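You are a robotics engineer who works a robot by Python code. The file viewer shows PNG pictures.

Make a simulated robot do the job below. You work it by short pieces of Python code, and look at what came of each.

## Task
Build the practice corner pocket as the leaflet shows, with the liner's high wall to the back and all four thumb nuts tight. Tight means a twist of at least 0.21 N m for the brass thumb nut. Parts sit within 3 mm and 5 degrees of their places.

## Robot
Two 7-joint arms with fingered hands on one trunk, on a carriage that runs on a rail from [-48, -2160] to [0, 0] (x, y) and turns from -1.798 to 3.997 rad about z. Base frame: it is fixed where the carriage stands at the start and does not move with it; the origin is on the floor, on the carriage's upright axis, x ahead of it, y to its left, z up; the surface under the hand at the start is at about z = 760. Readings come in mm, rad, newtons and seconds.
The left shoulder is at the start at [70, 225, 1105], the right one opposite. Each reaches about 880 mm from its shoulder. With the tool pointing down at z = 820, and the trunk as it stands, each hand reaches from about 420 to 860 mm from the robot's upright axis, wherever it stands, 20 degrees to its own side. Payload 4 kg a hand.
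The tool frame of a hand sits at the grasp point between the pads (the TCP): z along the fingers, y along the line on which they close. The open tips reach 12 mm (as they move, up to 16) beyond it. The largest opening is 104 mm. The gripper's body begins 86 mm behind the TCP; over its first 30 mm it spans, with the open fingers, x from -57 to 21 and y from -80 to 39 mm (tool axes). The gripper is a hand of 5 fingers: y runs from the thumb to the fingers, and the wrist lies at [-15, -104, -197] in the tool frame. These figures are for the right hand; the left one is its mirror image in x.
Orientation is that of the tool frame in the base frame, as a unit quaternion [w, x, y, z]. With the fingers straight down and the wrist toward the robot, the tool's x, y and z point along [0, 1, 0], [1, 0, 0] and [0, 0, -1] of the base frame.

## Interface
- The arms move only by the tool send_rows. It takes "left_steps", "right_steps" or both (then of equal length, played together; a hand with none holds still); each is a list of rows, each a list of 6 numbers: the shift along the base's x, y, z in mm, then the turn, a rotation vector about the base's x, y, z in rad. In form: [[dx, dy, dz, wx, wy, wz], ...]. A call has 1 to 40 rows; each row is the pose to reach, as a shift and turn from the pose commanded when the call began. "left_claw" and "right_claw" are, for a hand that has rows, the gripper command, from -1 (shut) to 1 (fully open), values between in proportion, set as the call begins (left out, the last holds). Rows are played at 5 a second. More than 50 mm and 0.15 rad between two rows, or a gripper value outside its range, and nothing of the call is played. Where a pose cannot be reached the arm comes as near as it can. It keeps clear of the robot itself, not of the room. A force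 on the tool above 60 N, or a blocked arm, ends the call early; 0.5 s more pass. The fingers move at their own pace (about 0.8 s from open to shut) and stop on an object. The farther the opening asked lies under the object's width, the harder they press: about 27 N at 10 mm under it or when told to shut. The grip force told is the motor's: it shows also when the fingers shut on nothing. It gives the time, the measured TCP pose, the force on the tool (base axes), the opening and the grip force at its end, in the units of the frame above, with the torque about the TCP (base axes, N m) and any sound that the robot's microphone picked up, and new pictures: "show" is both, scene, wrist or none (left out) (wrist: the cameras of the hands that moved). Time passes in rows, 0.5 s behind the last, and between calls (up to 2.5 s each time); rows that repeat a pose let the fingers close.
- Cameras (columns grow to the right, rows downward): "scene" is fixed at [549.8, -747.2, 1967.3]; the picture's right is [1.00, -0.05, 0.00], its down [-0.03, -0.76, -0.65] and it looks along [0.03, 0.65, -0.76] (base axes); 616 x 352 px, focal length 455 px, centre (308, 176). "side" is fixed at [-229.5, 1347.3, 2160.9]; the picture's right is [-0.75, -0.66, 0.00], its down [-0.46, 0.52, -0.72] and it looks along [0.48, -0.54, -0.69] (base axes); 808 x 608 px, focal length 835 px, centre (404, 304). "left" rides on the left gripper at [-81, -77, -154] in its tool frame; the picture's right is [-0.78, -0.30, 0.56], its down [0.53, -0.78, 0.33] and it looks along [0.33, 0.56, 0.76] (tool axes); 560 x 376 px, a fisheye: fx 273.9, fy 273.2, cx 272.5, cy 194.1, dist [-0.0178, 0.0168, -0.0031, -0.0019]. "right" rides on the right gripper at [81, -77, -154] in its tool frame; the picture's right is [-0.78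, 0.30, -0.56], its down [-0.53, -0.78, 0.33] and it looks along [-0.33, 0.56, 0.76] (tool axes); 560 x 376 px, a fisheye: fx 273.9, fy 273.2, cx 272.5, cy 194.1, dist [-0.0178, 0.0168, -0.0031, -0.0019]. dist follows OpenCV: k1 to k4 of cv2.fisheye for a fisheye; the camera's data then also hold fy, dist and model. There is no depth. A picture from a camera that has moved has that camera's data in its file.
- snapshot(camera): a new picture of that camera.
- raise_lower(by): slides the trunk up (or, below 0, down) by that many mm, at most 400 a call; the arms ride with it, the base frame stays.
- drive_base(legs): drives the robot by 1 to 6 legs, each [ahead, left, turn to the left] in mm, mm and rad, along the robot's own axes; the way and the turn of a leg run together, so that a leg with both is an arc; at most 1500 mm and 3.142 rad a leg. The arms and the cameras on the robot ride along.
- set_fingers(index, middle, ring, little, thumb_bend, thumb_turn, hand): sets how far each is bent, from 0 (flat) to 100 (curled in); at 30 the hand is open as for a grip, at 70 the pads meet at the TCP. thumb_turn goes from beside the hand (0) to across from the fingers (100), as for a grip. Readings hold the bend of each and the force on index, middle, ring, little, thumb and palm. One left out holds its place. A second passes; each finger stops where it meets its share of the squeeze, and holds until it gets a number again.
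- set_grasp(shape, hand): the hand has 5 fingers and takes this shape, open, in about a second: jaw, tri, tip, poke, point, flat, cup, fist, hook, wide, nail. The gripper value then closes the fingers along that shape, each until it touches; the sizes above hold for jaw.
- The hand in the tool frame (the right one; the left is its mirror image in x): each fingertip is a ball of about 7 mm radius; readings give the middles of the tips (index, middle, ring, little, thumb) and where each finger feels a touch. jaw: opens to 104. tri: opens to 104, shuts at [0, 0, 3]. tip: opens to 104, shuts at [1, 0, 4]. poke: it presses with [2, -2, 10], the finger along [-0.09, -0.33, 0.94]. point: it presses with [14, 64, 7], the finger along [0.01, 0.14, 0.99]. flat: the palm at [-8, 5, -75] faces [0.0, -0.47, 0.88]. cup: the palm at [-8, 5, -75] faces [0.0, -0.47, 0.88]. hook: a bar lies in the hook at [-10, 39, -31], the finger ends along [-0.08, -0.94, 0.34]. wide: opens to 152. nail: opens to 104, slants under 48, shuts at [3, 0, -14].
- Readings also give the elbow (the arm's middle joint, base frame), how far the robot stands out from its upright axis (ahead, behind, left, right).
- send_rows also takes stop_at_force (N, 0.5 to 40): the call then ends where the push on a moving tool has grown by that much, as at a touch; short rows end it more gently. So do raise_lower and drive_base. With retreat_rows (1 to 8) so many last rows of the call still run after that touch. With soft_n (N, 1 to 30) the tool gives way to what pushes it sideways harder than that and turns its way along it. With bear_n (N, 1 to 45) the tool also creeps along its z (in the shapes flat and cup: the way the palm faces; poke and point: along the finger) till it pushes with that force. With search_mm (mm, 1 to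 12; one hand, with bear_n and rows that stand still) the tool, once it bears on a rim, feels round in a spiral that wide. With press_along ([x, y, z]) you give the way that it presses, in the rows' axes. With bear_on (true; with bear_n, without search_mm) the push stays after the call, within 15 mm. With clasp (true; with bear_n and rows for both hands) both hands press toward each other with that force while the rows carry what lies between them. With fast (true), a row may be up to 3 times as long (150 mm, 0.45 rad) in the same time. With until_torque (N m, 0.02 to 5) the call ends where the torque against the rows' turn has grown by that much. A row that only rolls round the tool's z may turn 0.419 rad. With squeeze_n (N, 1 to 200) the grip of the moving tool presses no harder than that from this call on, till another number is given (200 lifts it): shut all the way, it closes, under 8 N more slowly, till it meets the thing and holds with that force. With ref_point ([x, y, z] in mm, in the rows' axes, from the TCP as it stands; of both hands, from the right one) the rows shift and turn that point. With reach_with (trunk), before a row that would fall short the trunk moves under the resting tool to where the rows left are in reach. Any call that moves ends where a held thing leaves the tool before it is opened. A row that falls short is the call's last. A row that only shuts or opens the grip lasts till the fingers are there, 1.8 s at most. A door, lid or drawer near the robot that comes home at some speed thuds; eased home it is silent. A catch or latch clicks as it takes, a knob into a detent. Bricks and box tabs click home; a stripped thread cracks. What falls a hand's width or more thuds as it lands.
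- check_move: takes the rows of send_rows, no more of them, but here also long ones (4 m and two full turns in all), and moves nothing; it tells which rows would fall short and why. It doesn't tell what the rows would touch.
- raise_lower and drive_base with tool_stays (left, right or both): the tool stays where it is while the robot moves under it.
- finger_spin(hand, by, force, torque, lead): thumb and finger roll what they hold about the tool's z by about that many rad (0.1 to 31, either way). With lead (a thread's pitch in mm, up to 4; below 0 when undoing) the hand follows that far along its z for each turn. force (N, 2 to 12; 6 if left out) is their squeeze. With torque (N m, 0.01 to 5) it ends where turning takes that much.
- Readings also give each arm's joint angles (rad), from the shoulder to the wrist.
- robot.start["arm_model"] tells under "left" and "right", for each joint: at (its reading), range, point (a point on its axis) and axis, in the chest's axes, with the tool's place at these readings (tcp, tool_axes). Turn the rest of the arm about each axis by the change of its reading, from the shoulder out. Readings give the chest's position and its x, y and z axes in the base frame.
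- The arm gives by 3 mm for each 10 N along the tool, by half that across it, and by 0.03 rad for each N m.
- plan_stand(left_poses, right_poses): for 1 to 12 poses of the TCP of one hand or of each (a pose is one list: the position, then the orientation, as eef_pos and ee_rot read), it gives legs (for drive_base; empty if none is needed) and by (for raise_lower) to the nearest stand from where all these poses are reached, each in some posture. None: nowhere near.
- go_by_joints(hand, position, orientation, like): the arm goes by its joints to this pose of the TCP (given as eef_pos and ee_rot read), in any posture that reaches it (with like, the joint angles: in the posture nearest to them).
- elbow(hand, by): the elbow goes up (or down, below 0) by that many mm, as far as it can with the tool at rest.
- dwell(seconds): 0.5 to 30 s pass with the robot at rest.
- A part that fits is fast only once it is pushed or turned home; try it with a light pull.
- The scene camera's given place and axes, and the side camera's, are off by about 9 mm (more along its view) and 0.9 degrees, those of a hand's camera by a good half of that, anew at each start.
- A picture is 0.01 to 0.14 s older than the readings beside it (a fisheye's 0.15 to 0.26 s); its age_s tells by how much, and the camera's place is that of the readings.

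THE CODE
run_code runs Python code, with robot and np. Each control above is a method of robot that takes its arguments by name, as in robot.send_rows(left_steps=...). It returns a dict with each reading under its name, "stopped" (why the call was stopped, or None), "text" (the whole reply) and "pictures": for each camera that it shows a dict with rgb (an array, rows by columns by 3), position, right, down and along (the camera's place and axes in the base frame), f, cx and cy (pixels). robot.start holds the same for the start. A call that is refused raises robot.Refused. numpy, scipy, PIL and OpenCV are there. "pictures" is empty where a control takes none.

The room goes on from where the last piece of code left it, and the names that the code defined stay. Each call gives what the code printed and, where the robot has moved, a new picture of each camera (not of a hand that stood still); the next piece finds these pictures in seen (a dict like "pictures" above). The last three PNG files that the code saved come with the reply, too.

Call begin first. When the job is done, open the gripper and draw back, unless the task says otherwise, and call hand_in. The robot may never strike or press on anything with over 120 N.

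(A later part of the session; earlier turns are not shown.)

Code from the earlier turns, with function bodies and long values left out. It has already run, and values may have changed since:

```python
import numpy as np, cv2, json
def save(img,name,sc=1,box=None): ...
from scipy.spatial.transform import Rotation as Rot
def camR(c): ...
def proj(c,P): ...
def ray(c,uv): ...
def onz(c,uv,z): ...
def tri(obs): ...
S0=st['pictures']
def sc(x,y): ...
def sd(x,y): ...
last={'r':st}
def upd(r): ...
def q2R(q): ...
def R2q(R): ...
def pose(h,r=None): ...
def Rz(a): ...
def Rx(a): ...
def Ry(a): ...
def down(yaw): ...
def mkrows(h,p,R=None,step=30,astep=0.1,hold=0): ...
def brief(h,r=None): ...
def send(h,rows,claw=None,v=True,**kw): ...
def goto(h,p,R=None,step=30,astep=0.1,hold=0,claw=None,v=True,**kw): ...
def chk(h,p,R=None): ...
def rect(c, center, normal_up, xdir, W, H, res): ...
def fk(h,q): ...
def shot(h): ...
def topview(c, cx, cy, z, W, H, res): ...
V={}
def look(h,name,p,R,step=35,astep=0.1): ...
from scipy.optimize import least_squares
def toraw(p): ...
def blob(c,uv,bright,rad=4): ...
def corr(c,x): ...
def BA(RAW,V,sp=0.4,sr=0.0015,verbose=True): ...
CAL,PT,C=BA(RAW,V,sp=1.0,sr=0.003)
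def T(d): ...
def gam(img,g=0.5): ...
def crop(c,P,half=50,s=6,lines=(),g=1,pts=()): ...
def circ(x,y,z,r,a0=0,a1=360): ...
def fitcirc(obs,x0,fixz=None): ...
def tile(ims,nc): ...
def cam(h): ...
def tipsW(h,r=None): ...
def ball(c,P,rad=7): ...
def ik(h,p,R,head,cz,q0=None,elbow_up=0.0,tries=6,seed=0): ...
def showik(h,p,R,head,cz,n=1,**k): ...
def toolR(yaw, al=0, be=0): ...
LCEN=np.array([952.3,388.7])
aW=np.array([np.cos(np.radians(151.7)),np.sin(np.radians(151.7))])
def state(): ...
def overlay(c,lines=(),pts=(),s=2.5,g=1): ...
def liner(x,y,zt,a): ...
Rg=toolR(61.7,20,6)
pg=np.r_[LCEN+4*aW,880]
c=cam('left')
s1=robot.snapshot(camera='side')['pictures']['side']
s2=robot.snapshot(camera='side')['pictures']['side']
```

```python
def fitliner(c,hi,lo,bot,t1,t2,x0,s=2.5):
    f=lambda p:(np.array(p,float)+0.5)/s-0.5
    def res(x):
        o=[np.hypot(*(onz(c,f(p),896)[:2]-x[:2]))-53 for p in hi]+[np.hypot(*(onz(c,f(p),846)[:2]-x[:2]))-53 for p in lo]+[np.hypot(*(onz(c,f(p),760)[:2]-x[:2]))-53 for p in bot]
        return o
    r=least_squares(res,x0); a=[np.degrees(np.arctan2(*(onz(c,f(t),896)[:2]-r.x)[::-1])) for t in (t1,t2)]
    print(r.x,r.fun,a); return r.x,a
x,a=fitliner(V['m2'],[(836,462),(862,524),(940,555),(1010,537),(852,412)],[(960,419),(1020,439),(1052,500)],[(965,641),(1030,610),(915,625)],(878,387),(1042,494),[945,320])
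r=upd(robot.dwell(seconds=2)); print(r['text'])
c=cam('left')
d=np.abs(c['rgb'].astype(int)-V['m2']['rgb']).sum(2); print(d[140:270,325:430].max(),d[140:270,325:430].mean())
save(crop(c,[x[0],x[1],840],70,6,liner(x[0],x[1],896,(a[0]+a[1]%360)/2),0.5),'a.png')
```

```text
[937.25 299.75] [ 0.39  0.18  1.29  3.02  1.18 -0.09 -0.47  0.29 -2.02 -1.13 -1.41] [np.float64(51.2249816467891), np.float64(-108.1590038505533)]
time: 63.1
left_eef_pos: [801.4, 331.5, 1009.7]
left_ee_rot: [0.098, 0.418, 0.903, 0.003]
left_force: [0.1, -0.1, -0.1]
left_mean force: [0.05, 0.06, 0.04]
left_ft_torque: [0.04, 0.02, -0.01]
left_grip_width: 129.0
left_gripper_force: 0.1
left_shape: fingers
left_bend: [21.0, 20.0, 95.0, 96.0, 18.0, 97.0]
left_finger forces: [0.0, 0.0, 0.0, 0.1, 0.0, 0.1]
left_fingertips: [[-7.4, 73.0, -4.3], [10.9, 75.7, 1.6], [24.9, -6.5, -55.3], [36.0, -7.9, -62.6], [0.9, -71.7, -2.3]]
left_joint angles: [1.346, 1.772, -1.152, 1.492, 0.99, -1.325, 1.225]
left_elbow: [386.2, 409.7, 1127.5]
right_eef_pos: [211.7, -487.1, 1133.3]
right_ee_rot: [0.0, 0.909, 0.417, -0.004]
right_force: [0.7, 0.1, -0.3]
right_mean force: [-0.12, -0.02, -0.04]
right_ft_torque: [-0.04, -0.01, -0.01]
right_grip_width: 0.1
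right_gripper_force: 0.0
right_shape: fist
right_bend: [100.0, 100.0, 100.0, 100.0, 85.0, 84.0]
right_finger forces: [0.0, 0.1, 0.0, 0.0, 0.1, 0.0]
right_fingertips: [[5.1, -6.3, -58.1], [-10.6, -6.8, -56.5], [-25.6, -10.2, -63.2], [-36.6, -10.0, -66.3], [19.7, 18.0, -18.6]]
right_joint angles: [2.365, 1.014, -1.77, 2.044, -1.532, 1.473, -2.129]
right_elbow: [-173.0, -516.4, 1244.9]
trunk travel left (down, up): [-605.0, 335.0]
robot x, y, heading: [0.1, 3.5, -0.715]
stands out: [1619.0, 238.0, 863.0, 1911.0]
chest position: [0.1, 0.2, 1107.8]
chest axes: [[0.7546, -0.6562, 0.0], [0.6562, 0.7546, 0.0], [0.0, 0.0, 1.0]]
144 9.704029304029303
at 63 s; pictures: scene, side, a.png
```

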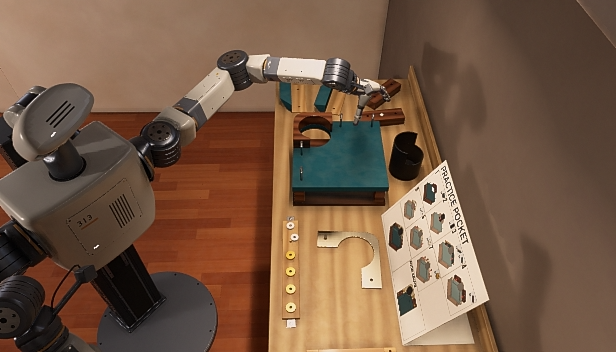

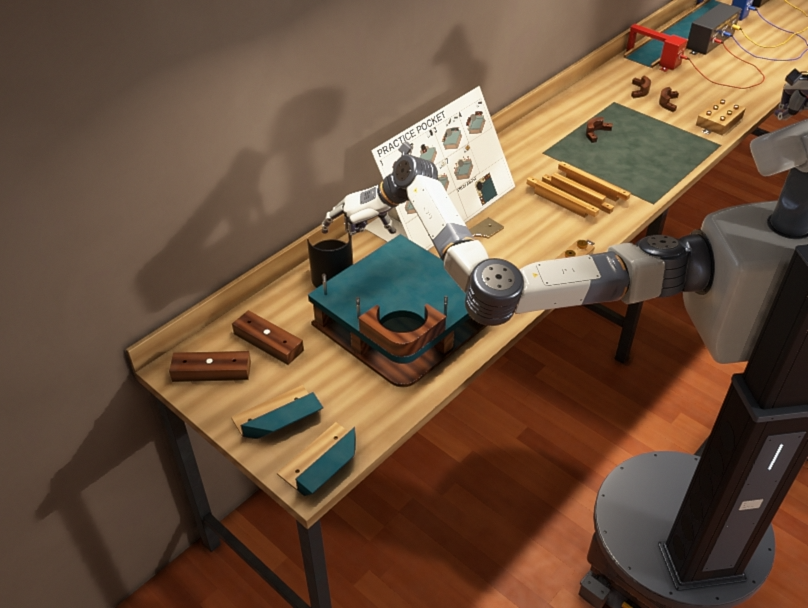

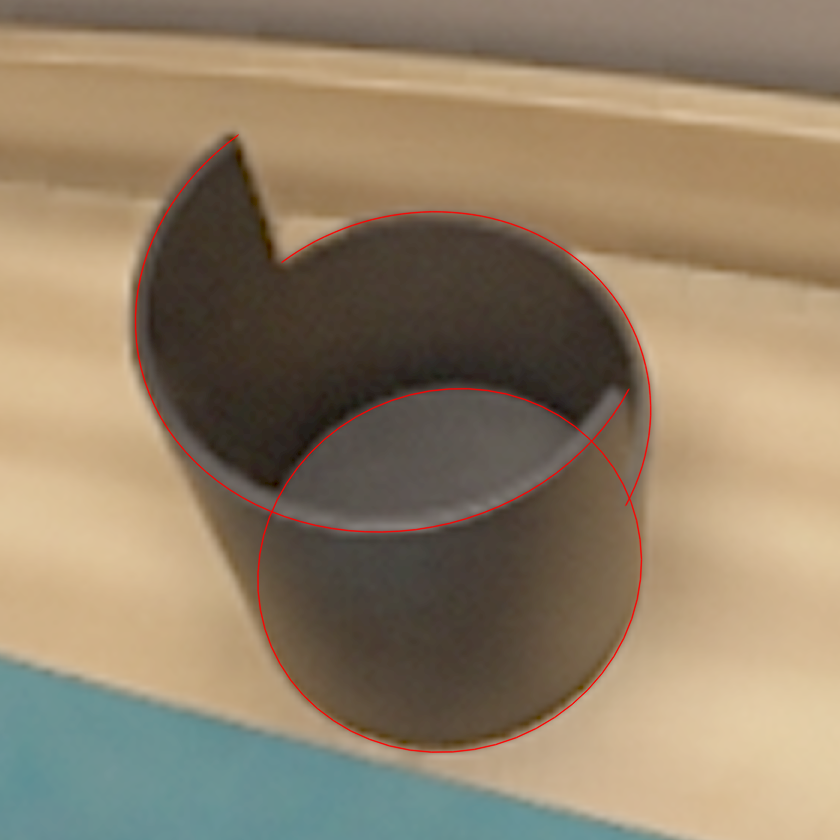

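```python
LCEN=np.array([937.0,300.3])
Rg=toolR(61.5,11,1); pg=np.r_[LCEN+4*aW,883]
chk('left',pg,Rg)
goto('left',pg+[-10,0,75],Rg,step=25)
goto('left',pg+[0,0,35],Rg,step=12,hold=3)
c=cam('left'); state(); print(tipsW('left'))
save(overlay(c,liner(*LCEN,896,151.7)+[ball(c,P) for P in tipsW('left')[[0,1,4]]],[],2.5,0.6),'a.png')
```

```text
every row is in reach
left fingertips at the last pose, as now bent (base frame): [[973.0, 363.0, 890.0], [959.0, 374.0, 881.0], [898.0, 312.0, 932.0], [887.0, 317.0, 937.0], [897.0, 240.0, 885.0]]
left t 64.7 pos [920.6 302.7 958.2] z [ 0.18 -0.08 -0.98] yaw 61.4 F [0.3, 0.4, -0.4] T [0.01, 0.01, -0.02] w 129.0 g 0.0 stop None
left t 66.3 pos [935.9 301.6 918.1] z [ 0.18 -0.08 -0.98] yaw 61.8 F [0.0, -0.8, -0.6] T [0.0, 0.0, 0.04] w 129.0 g 0.1 stop None
base [0.1, 3.5, -0.715] deg -41.0 chest [-0.2, -0.1, 1114.7] stop None
   left [935.9, 301.6, 918.1] q [1.358, 1.124, -1.075, 0.536, 0.703, -1.244, 1.311] elb [518.0, 242.9, 1090.5]
   right [211.7, -487.1, 1133.3] q [2.356, 1.019, -1.775, 2.058, -1.545, 1.464, -2.121] elb [-173.8, -519.8, 1251.0]
[[976.04 362.84 924.49]
 [962.55 373.24 915.17]
 [901.59 312.07 967.43]
 [890.06 316.61 972.42]
 [900.82 239.03 919.46]]
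at 66 s; pictures: scene, left, side, a.png
```

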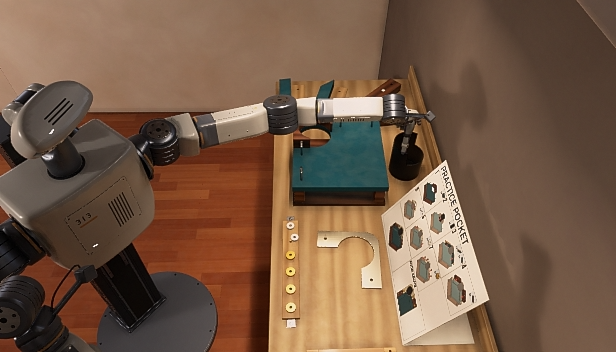

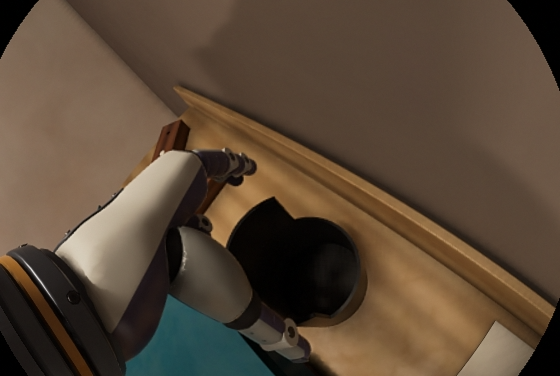

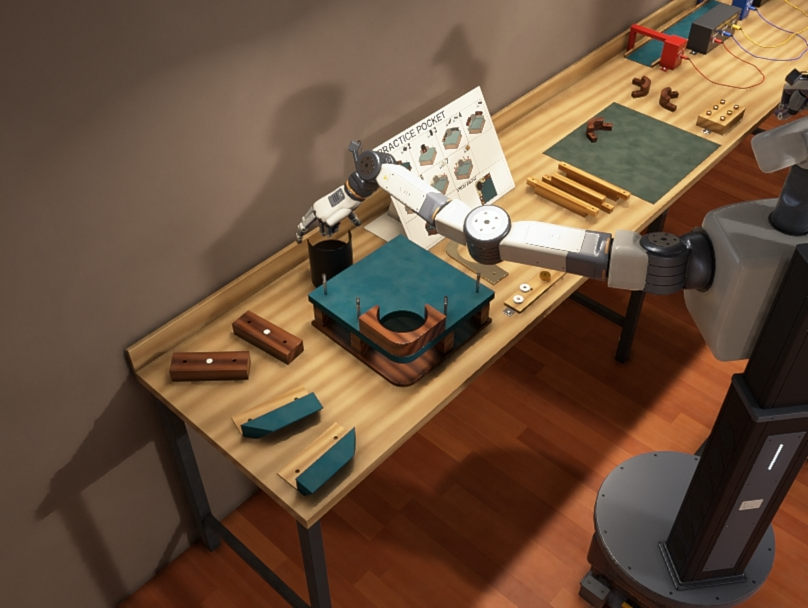

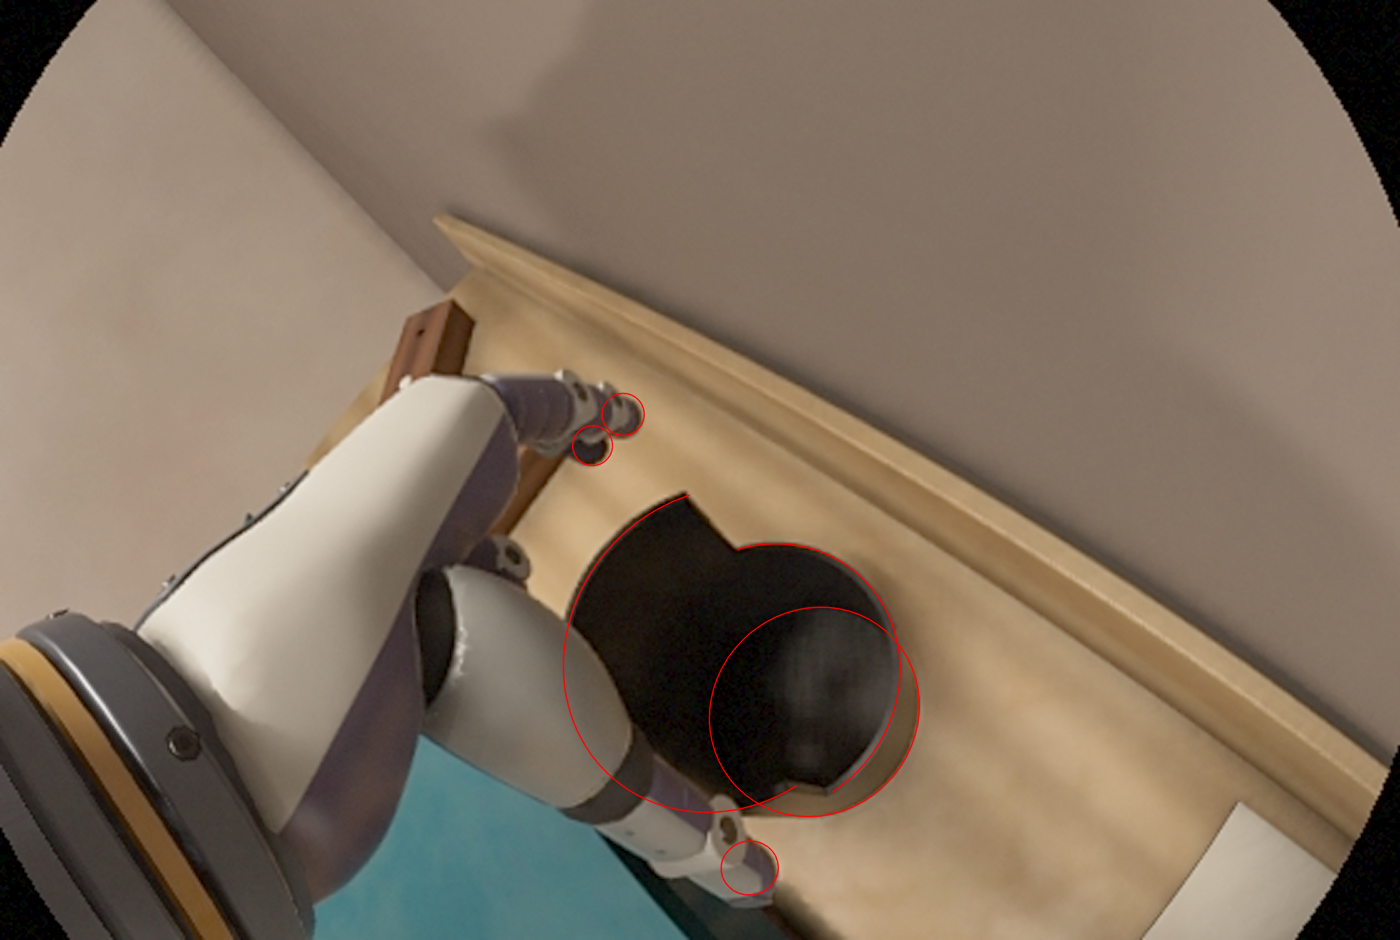

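```python
def fing(h):
    r=last['r']; print('  bend',r[h+'_bend'],'ff',r[h+'_finger forces'],'w',r[h+'_grip_width'],'g',r[h+'_gripper_force']); print('  tips',r[h+'_fingertips'])
    for k in r:
        if k.startswith(h) and 'touch' in k: print('  ',k,r[k])
pg=np.r_[LCEN+5*aW,882]
r=goto('left',pg,Rg,step=6,stop_at_force=4,squeeze_n=16)
print(np.linalg.norm(pose('left')[0]-pg))
if r['stopped'] is None:
    r=upd(robot.set_fingers(hand='left',index=45,middle=45,thumb_bend=45)); fing('left')
    r=upd(robot.dwell(seconds=1)); fing('left'); brief('left')
    c=cam('left'); print(tipsW('left'))
    save(overlay(c,liner(*LCEN,896,151.7)+[ball(c,P) for P in tipsW('left')[[0,1,4]]],[],2.5,0.6),'a.png')
```

```text
left t 68.2 pos [932.3 302.8 881.8] z [ 0.17 -0.07 -0.98] yaw 61.8 F [0.1, -0.6, 0.1] T [-0.02, 0.03, -0.01] w 129.0 g 0.1 stop None
0.3812599623504912
  bend [30.0, 32.0, 95.0, 96.0, 18.0, 96.0] ff [0.9, 3.6, 0.0, 0.1, 3.1, 0.1] w 114.5 g 4.0
  tips [[-8.5, 61.1, 1.4], [10.6, 55.7, 5.6], [24.9, -6.5, -55.3], [36.0, -7.9, -62.6], [-2.4, -68.8, -0.9]]
   left_touch [[-8.3, 51.7, -13.1], [9.0, 51.3, 6.8], None, None, [-2.9, -53.7, -16.4]]
  bend [34.0, 34.0, 95.0, 96.0, 38.0, 97.0] ff [3.0, 4.1, 0.1, 0.0, 6.5, 0.1] w 105.4 g 6.4
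  tips [[-7.6, 55.5, 1.1], [11.3, 52.3, 5.5], [24.9, -6.5, -55.3], [36.0, -7.9, -62.6], [-3.0, -64.1, -0.8]]
   left_touch [[-8.6, 50.2, -13.5], [7.2, 48.2, 7.6], None, None, [-3.7, -54.8, -16.5]]
left t 70.3 pos [933.3 302.8 882.5] z [ 0.18 -0.07 -0.98] yaw 62.0 F [0.9, 1.0, 2.0] T [0.13, -0.09, 0.02] w 105.4 g 6.4 stop None
[[966.14 348.17 884.17]
 [949.09 353.83 876.16]
 [898.79 312.5  931.85]
 [887.23 316.94 936.86]
 [905.64 244.89 882.36]]
at 70 s; pictures: scene, left, side, a.png
```

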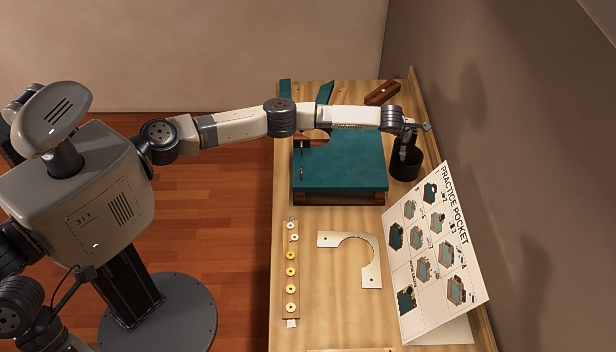

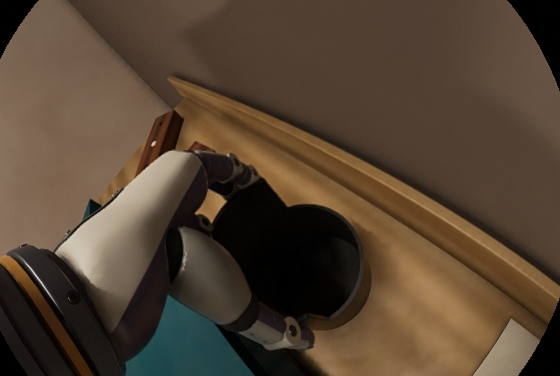

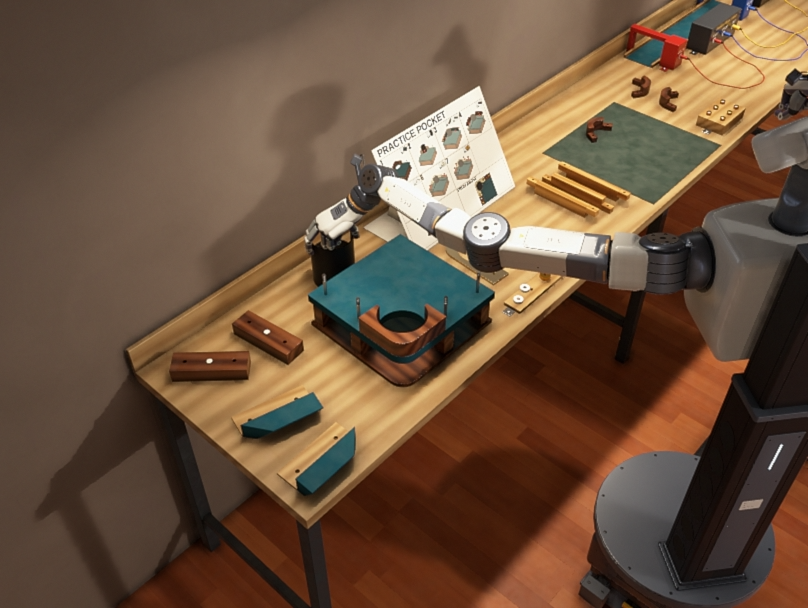

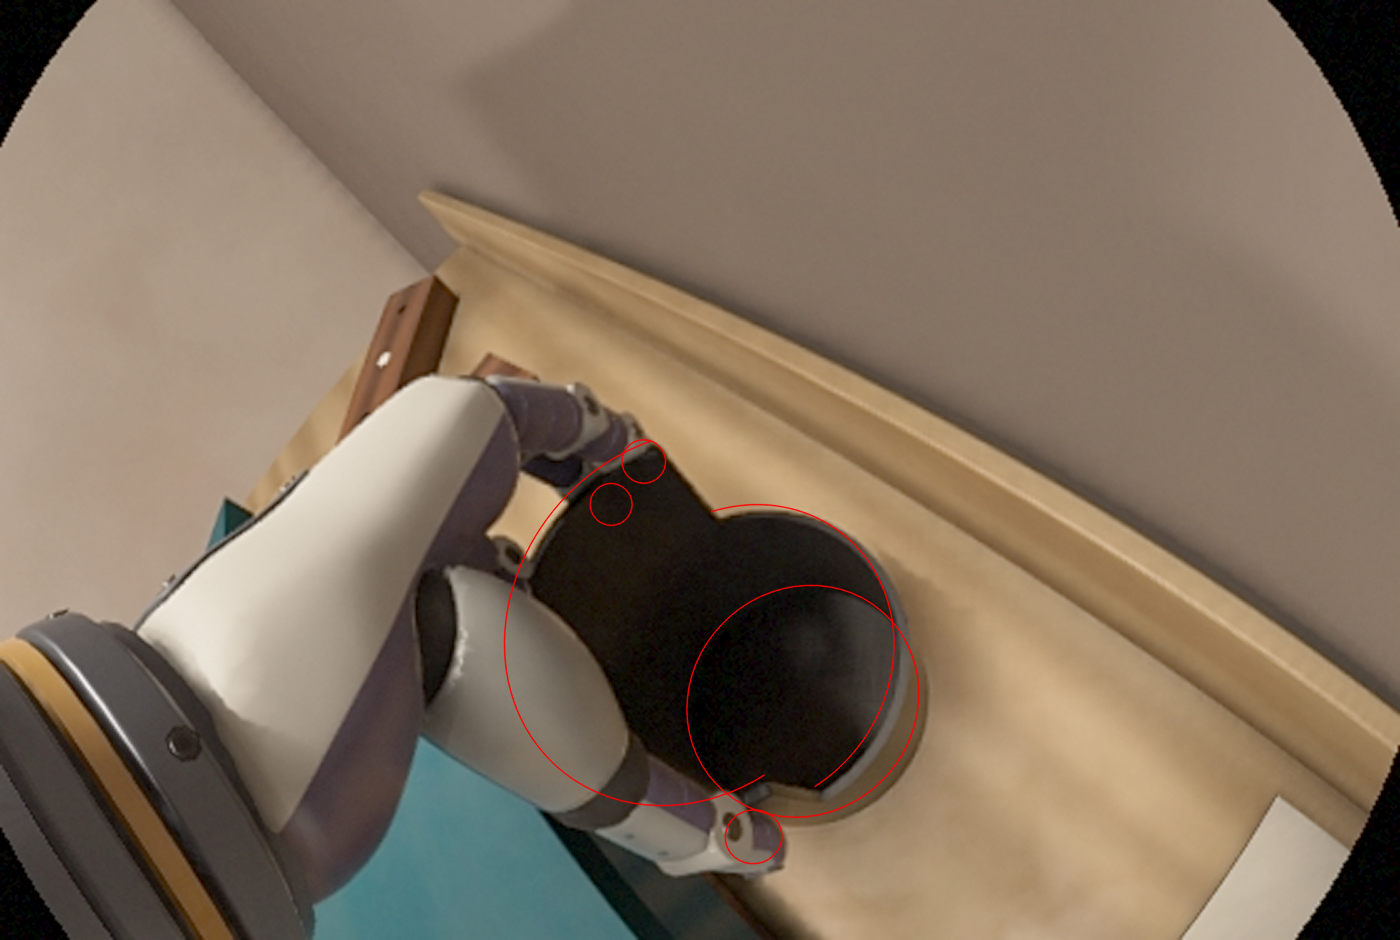

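```python
r=upd(robot.set_fingers(hand='left',index=55,middle=55,thumb_bend=60)); fing('left'); brief('left')
r=upd(robot.dwell(seconds=1)); fing('left'); brief('left')
send('left',[[0,0,z,0,0,0] for z in (3,6,10,15,15,15,15)]); fing('left'); print(last['r'].get('left_mean force'))
c=cam('left')
save(overlay(c,liner(*LCEN,911,151.7)+[ball(c,P) for P in tipsW('left')[[0,1,4]]],[],2.5,0.6),'a.png')
```

```text
bend [34.0, 34.0, 95.0, 96.0, 38.0, 96.0] ff [8.7, 6.3, 0.1, 0.0, 17.6, 0.0] w 102.6 g 16.1
  tips [[-7.6, 55.5, 1.1], [11.3, 52.3, 5.5], [24.9, -6.5, -55.3], [36.0, -7.9, -62.6], [-2.8, -61.1, 0.7]]
   left_touch [[-7.8, 51.1, -13.0], [8.7, 49.1, 5.7], None, None, [-3.0, -53.9, -16.4]]
left t 71.2 pos [930.2 301.4 883.6] z [ 0.18 -0.07 -0.98] yaw 61.8 F [-0.4, -1.2, 3.2] T [0.02, 0.03, -0.03] w 102.6 g 16.1 stop None
  bend [33.0, 33.0, 95.0, 96.0, 35.0, 96.0] ff [10.7, 7.4, 0.0, 0.1, 21.3, 0.0] w 103.5 g 19.7
  tips [[-8.2, 57.0, 1.7], [11.0, 55.0, 6.0], [24.9, -6.5, -55.3], [36.0, -7.9, -62.6], [-4.6, -61.2, 1.5]]
   left_touch [[-8.0, 53.3, -13.2], [8.7, 51.1, 6.8], None, None, [-3.9, -53.1, -14.6]]
left t 72.2 pos [929.9 301.3 884.1] z [ 0.18 -0.08 -0.98] yaw 61.9 F [-1.1, -0.9, 3.5] T [-0.13, 0.12, -0.01] w 103.5 g 19.7 stop None
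left t 73.7 pos [931.9 302.6 897. ] z [ 0.18 -0.08 -0.98] yaw 61.9 F [0.0, -0.4, -1.1] T [0.02, 0.01, 0.0] w 103.5 g 19.0 stop None
  bend [33.0, 32.0, 95.0, 96.0, 36.0, 96.0] ff [10.9, 7.6, 0.0, 0.1, 19.4, 0.0] w 103.5 g 19.0
  tips [[-8.1, 58.5, 0.7], [11.0, 55.0, 6.0], [24.9, -6.5, -55.3], [36.0, -7.9, -62.6], [-3.9, -60.4, 0.6]]
   left_touch [[-8.4, 52.7, -4.2], [8.6, 51.5, 7.1], None, None, [-4.0, -52.1, -14.6]]
[-0.24, 0.26, -1.49]
at 74 s; pictures: scene, left, side, a.png
```

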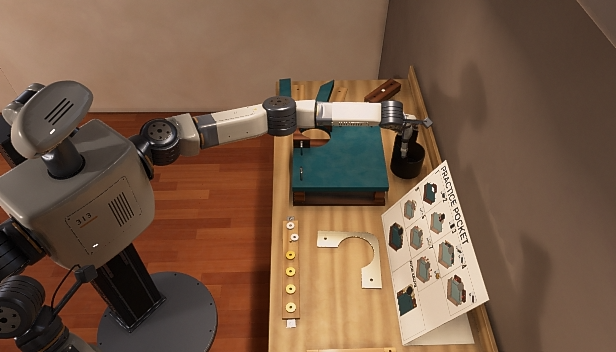

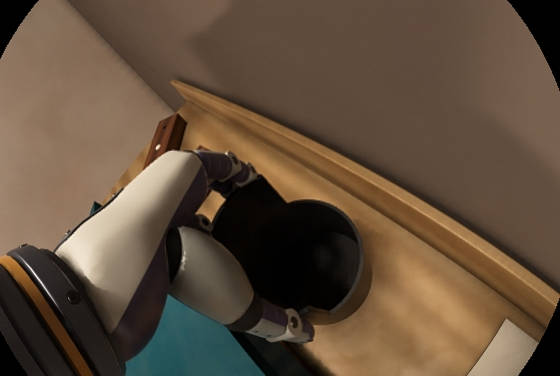

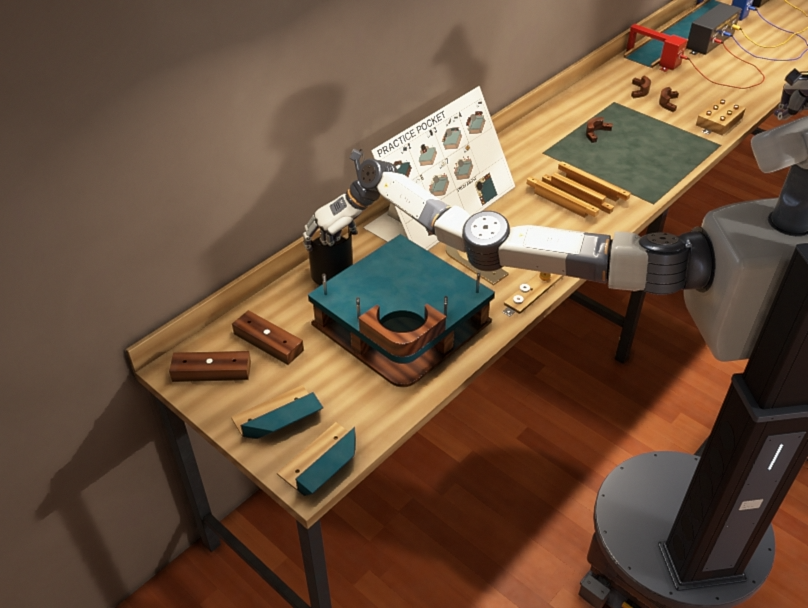

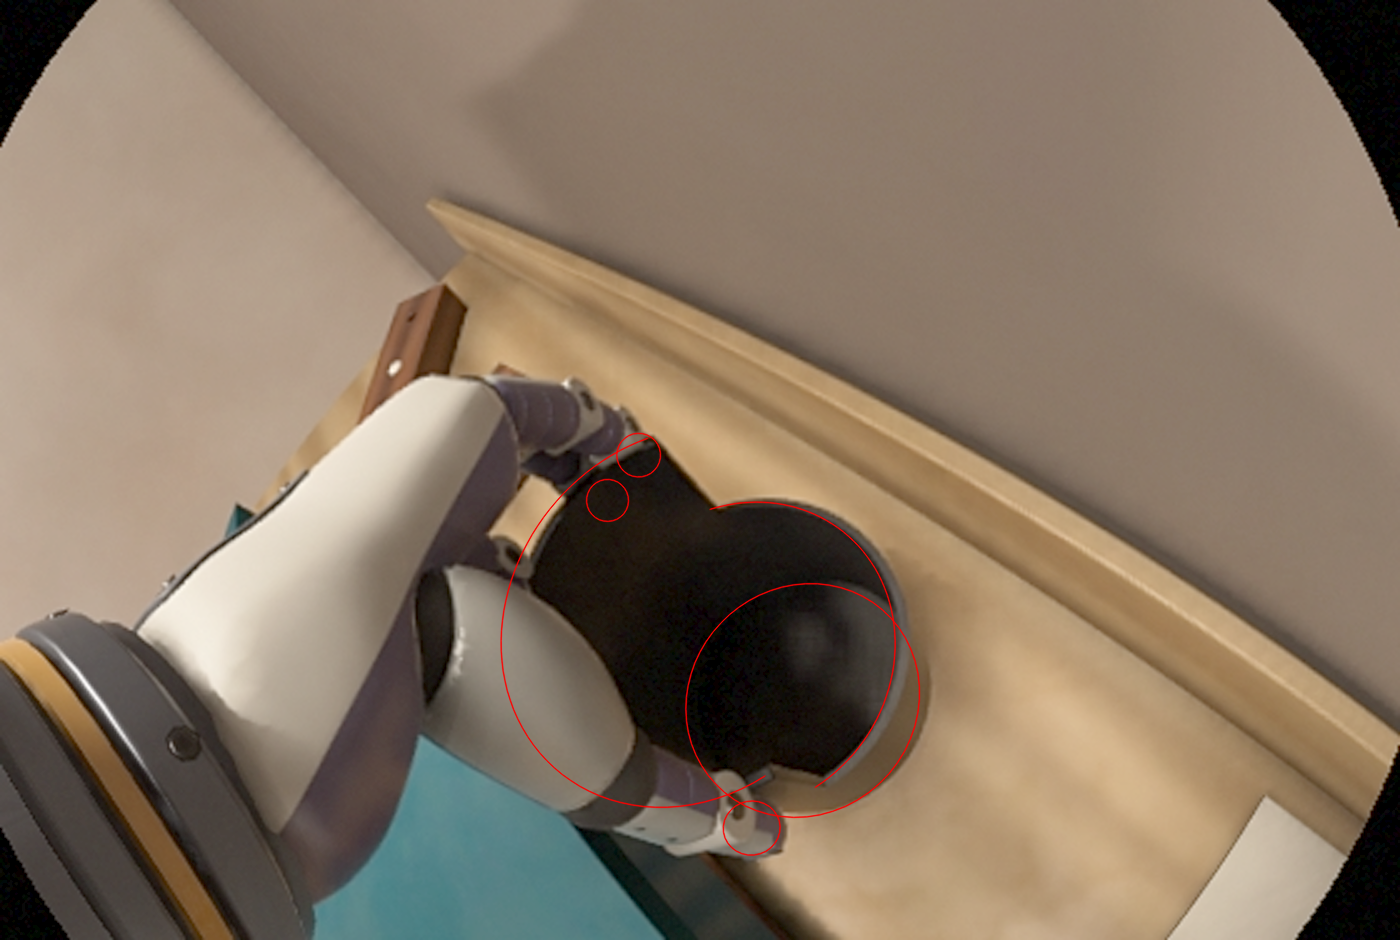

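```python
r=goto('left',[918,300,1000],Rg,step=15)
if r['stopped'] is None and 'short' not in r['text']:
    r=goto('left',[850,300,1060],Rg,step=15)
    r=goto('left',[740,320,1062],Rz(-19.7)@Rg,step=15,astep=0.06); fing('left')
    r=upd(robot.drive_base(legs=[[0,0,float(np.radians(24))]],tool_stays='left')); state(); fing('left')
    c=cam('left'); save(overlay(c,[],[],2.5,0.6),'a.png')
```

```text
left t 75.7 pos [919.5 299.3 999.1] z [ 0.17 -0.07 -0.98] yaw 61.7 F [0.5, -0.5, -2.1] T [0.03, 0.02, -0.03] w 103.5 g 19.2 stop None
left t 77.5 pos [ 849.1  299.  1060.8] z [ 0.18 -0.07 -0.98] yaw 61.5 F [0.2, -0.3, -0.7] T [0.0, 0.01, 0.02] w 103.4 g 19.1 stop None
left t 79.6 pos [ 740.6  322.5 1060.9] z [ 0.14 -0.13 -0.98] yaw 42.1 F [-0.2, -0.7, -1.5] T [0.01, 0.01, -0.01] w 103.4 g 19.3 stop None
  bend [33.0, 32.0, 95.0, 96.0, 36.0, 96.0] ff [11.0, 7.5, 0.0, 0.0, 19.7, 0.1] w 103.4 g 19.3
  tips [[-8.1, 58.5, 0.7], [11.0, 55.0, 6.0], [24.9, -6.5, -55.3], [36.0, -7.9, -62.6], [-2.3, -60.1, 1.5]]
   left_touch [[-8.1, 52.9, -3.7], [8.9, 50.7, 6.9], None, None, [-3.9, -52.1, -13.9]]
base [0.4, -2.1, -0.296] deg -17.0 chest [0.3, -0.5, 1121.7] stop None
   left [738.4, 323.1, 1061.8] q [1.471, 1.133, -1.031, 1.464, 0.876, -1.637, 1.236] elb [372.8, 436.8, 1117.4]
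   right [392.7, -357.9, 1133.7] q [2.337, 1.026, -1.766, 2.07, -1.56, 1.463, -2.114] elb [52.4, -547.4, 1253.3]
  bend [33.0, 32.0, 95.0, 96.0, 36.0, 96.0] ff [11.1, 7.2, 0.1, 0.0, 19.3, 0.0] w 103.3 g 18.7
  tips [[-8.1, 58.5, 0.7], [11.0, 55.0, 6.0], [24.9, -6.5, -55.3], [36.0, -7.9, -62.6], [-2.3, -60.1, 1.5]]
   left_touch [[-8.4, 53.5, -3.7], [9.1, 50.5, 7.5], None, None, [-4.8, -52.5, -13.7]]
at 84 s; pictures: scene, right, left, side, a.png
```

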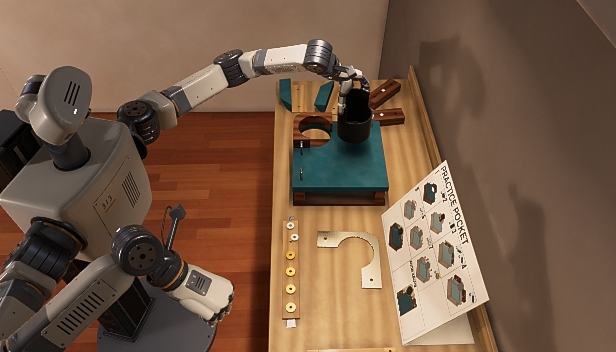

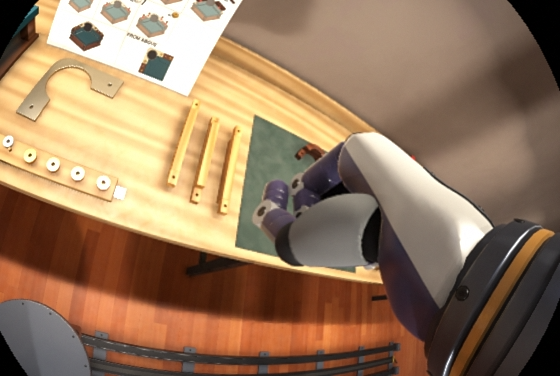

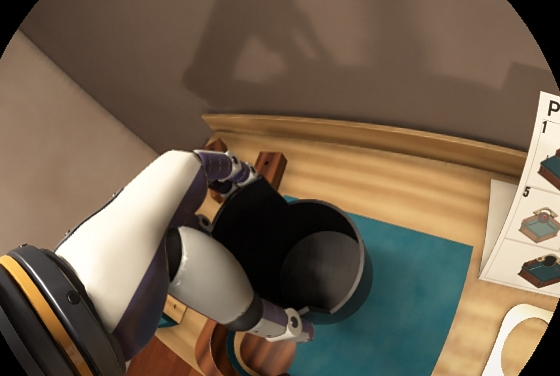

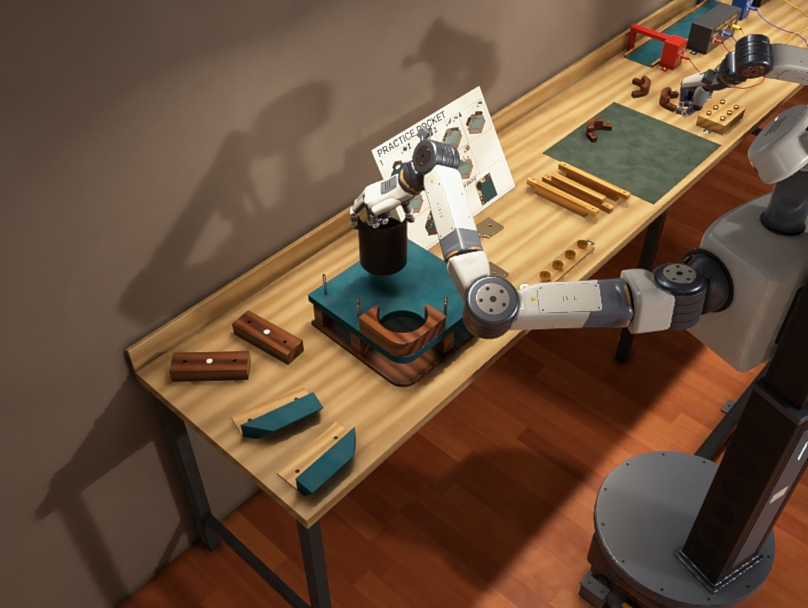

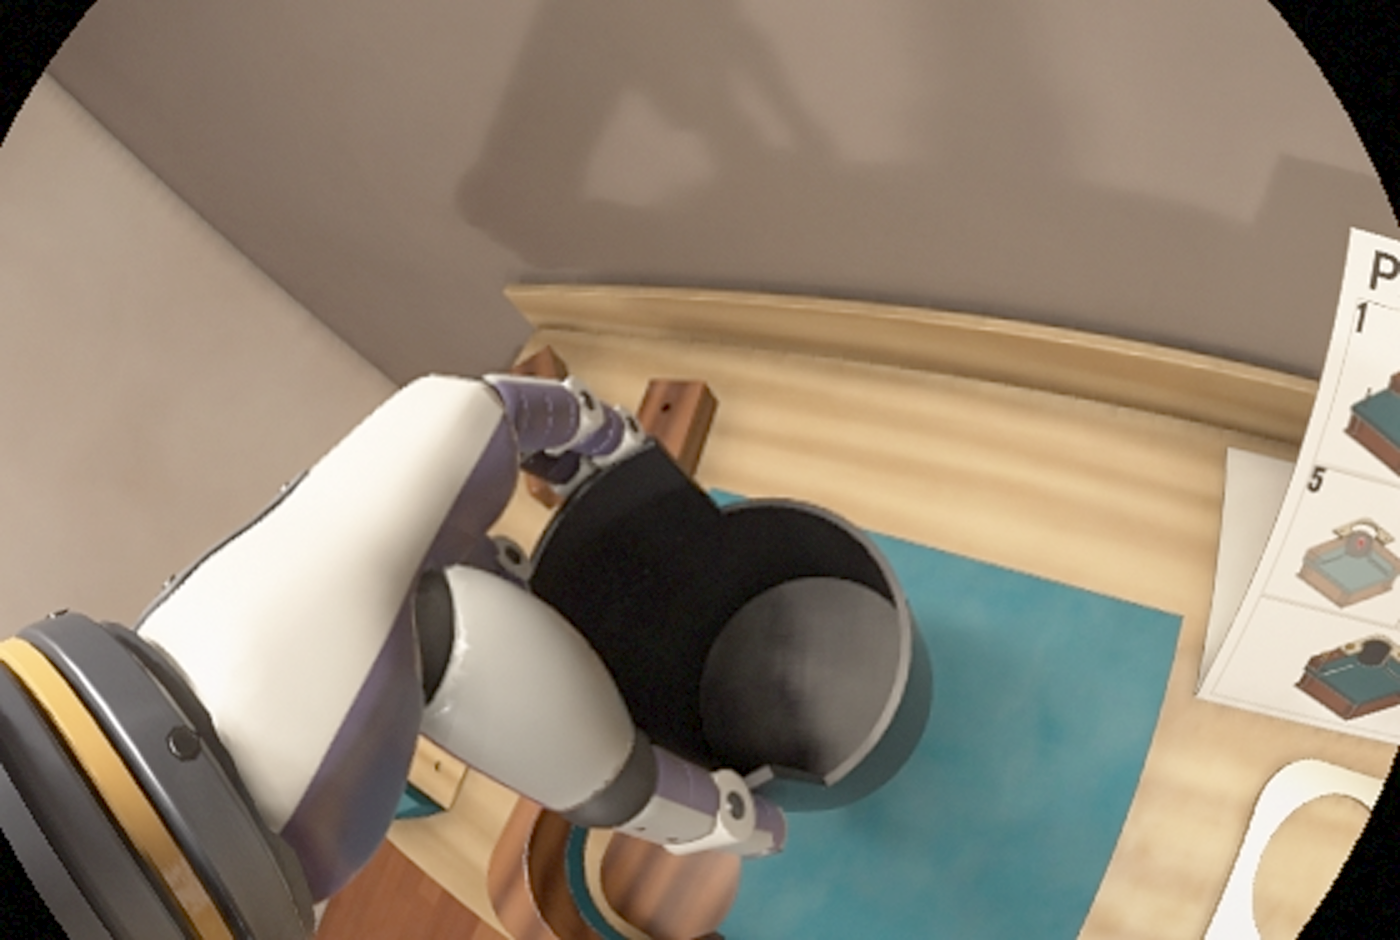

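```python
def fitliner6(c,d,x0,s=2.5):
    f=lambda p:(np.array(p,float)+0.5)/s-0.5
    def loc(x,p,z):
        R=Rot.from_rotvec([x[3],x[4],0]).as_matrix()@Rz(x[5]); o=R.T@(c['position']-x[:3]); dd=R.T@ray(c,f(p))
        return (o+dd*(z-o[2])/dd[2])[:2]
    def res(x):
        o=[]
        for key,z,rad in [('hi',0,53),('lo',-x[6],53),('bot',-136,53),('floor',-132,x[8])]:
            o+=[np.hypot(*loc(x,p,z))-rad for p in d.get(key,[])]
        for key,z,sg in [('t1',0,-1),('t2',0,1),('l1',-x[6],-1),('l2',-x[6],1)]:
            if key in d: o+=list(loc(x,d[key],z)-53*np.array([np.cos(np.radians(sg*x[7])),np.sin(np.radians(sg*x[7]))]))
        return o+[(x[6]-50)/2,(x[7]-101)/2,(x[8]-49)/1]
    r=least_squares(res,list(x0)+[50,101,49]); x=r.x
    print(x[:3],np.degrees(x[3:5]),x[5:],np.round(r.fun,1))
    return x[:3],Rot.from_rotvec([x[3],x[4],0]).as_matrix()@Rz(x[5])
d=dict(hi=[(533,555),(560,503),(600,466)],lo=[(760,497),(830,512),(890,560),(914,630),(905,690),(870,748)],bot=[(933,680),(915,750),(870,795),(815,811)],floor=[(700,700),(720,640),(770,592),(835,577),(885,595),(710,750)],t1=(652,437),t2=(775,775),l1=(716,507),l2=(829,786))
lp,lR=fitliner6(c,d,[742,319,1075,0,0,132])
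save(crop(c,lp-[0,0,50],90,5,[L@lR.T+lp for L in liner(0,0,0,0)],0.5),'a.png')
print(pose('left')[0], c['tR'].T@(c['position']-c['tp']))
```

```text
[ 745.5   317.29 1077.1 ] [-0.85 -0.92] [132.74  51.06  99.    50.68] [-0.6  0.9 -0.   0.  -0.9  0.4  1.   0.5 -0.3 -0.5 -0.6 -0.2 -0.3  0.4 -1.2 -0.7  0.8  1.1  1.2 -0.   0.6  0.4 -0.6  0.4 -0.1 -0.   0.2  0.5 -1.
  1.7]
[ 738.4  323.1 1061.8] [ -85.74  -74.14 -154.31]
at 84 s; pictures: a.png
```

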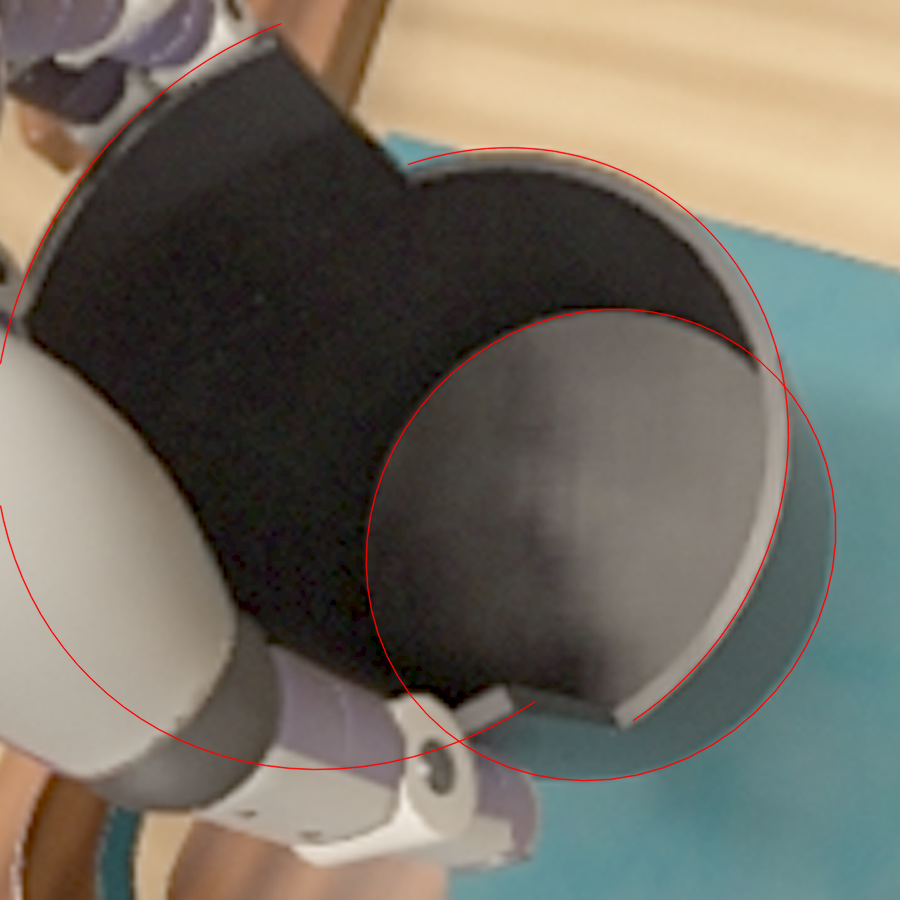

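```python
def inhand(h,op,oR):
    p,R=pose(h); return R.T@(op-p),R.T@oR
def toolfor(rel,op,oR):
    R=oR@rel[1].T; return np.array(op,float)-R@rel[0],R
LREL=inhand('left',lp,lR)
HOLE=np.array([626.8,389.8])
p,R=toolfor(LREL,np.r_[HOLE,936+136],Rz(132))
goto('left',p,R,step=15,astep=0.06)
p,R=toolfor(LREL,np.r_[HOLE,910+136],Rz(132))
goto('left',p,R,step=8,hold=2); print(p)
c=cam('left'); tp,tR=pose('left'); lp=tp+tR@LREL[0]; lR=tR@LREL[1]; print(lp,lp+lR@[0,0,-136])
save(crop(c,lp-[0,0,90],90,6,[L@lR.T+lp for L in liner(0,0,0,0)]+[circ(*HOLE,860,55.5),circ(*HOLE,901,55.5,17,247)],0.5,list(PT.values())),'a.png')
s=robot.snapshot(camera='side')['pictures']['side']; save(s,'b.png',5,(330,220,480,380))
```

```text
left t 86.2 pos [ 621.5  396.8 1056.6] z [ 0.12 -0.12 -0.99] yaw 41.2 F [1.3, 0.4, -1.5] T [0.01, 0.02, -0.02] w 103.3 g 18.6 stop None
left t 87.5 pos [ 619.   396.5 1031.5] z [ 0.12 -0.11 -0.99] yaw 41.7 F [0.6, 0.2, -1.2] T [0.02, 0.01, 0.02] w 103.3 g 18.6 stop None
[ 619.54  395.93 1030.91]
[ 626.31  390.34 1046.56] [626.14 390.95 910.56]
at 88 s; pictures: scene, left, side, a.png, b.png
```

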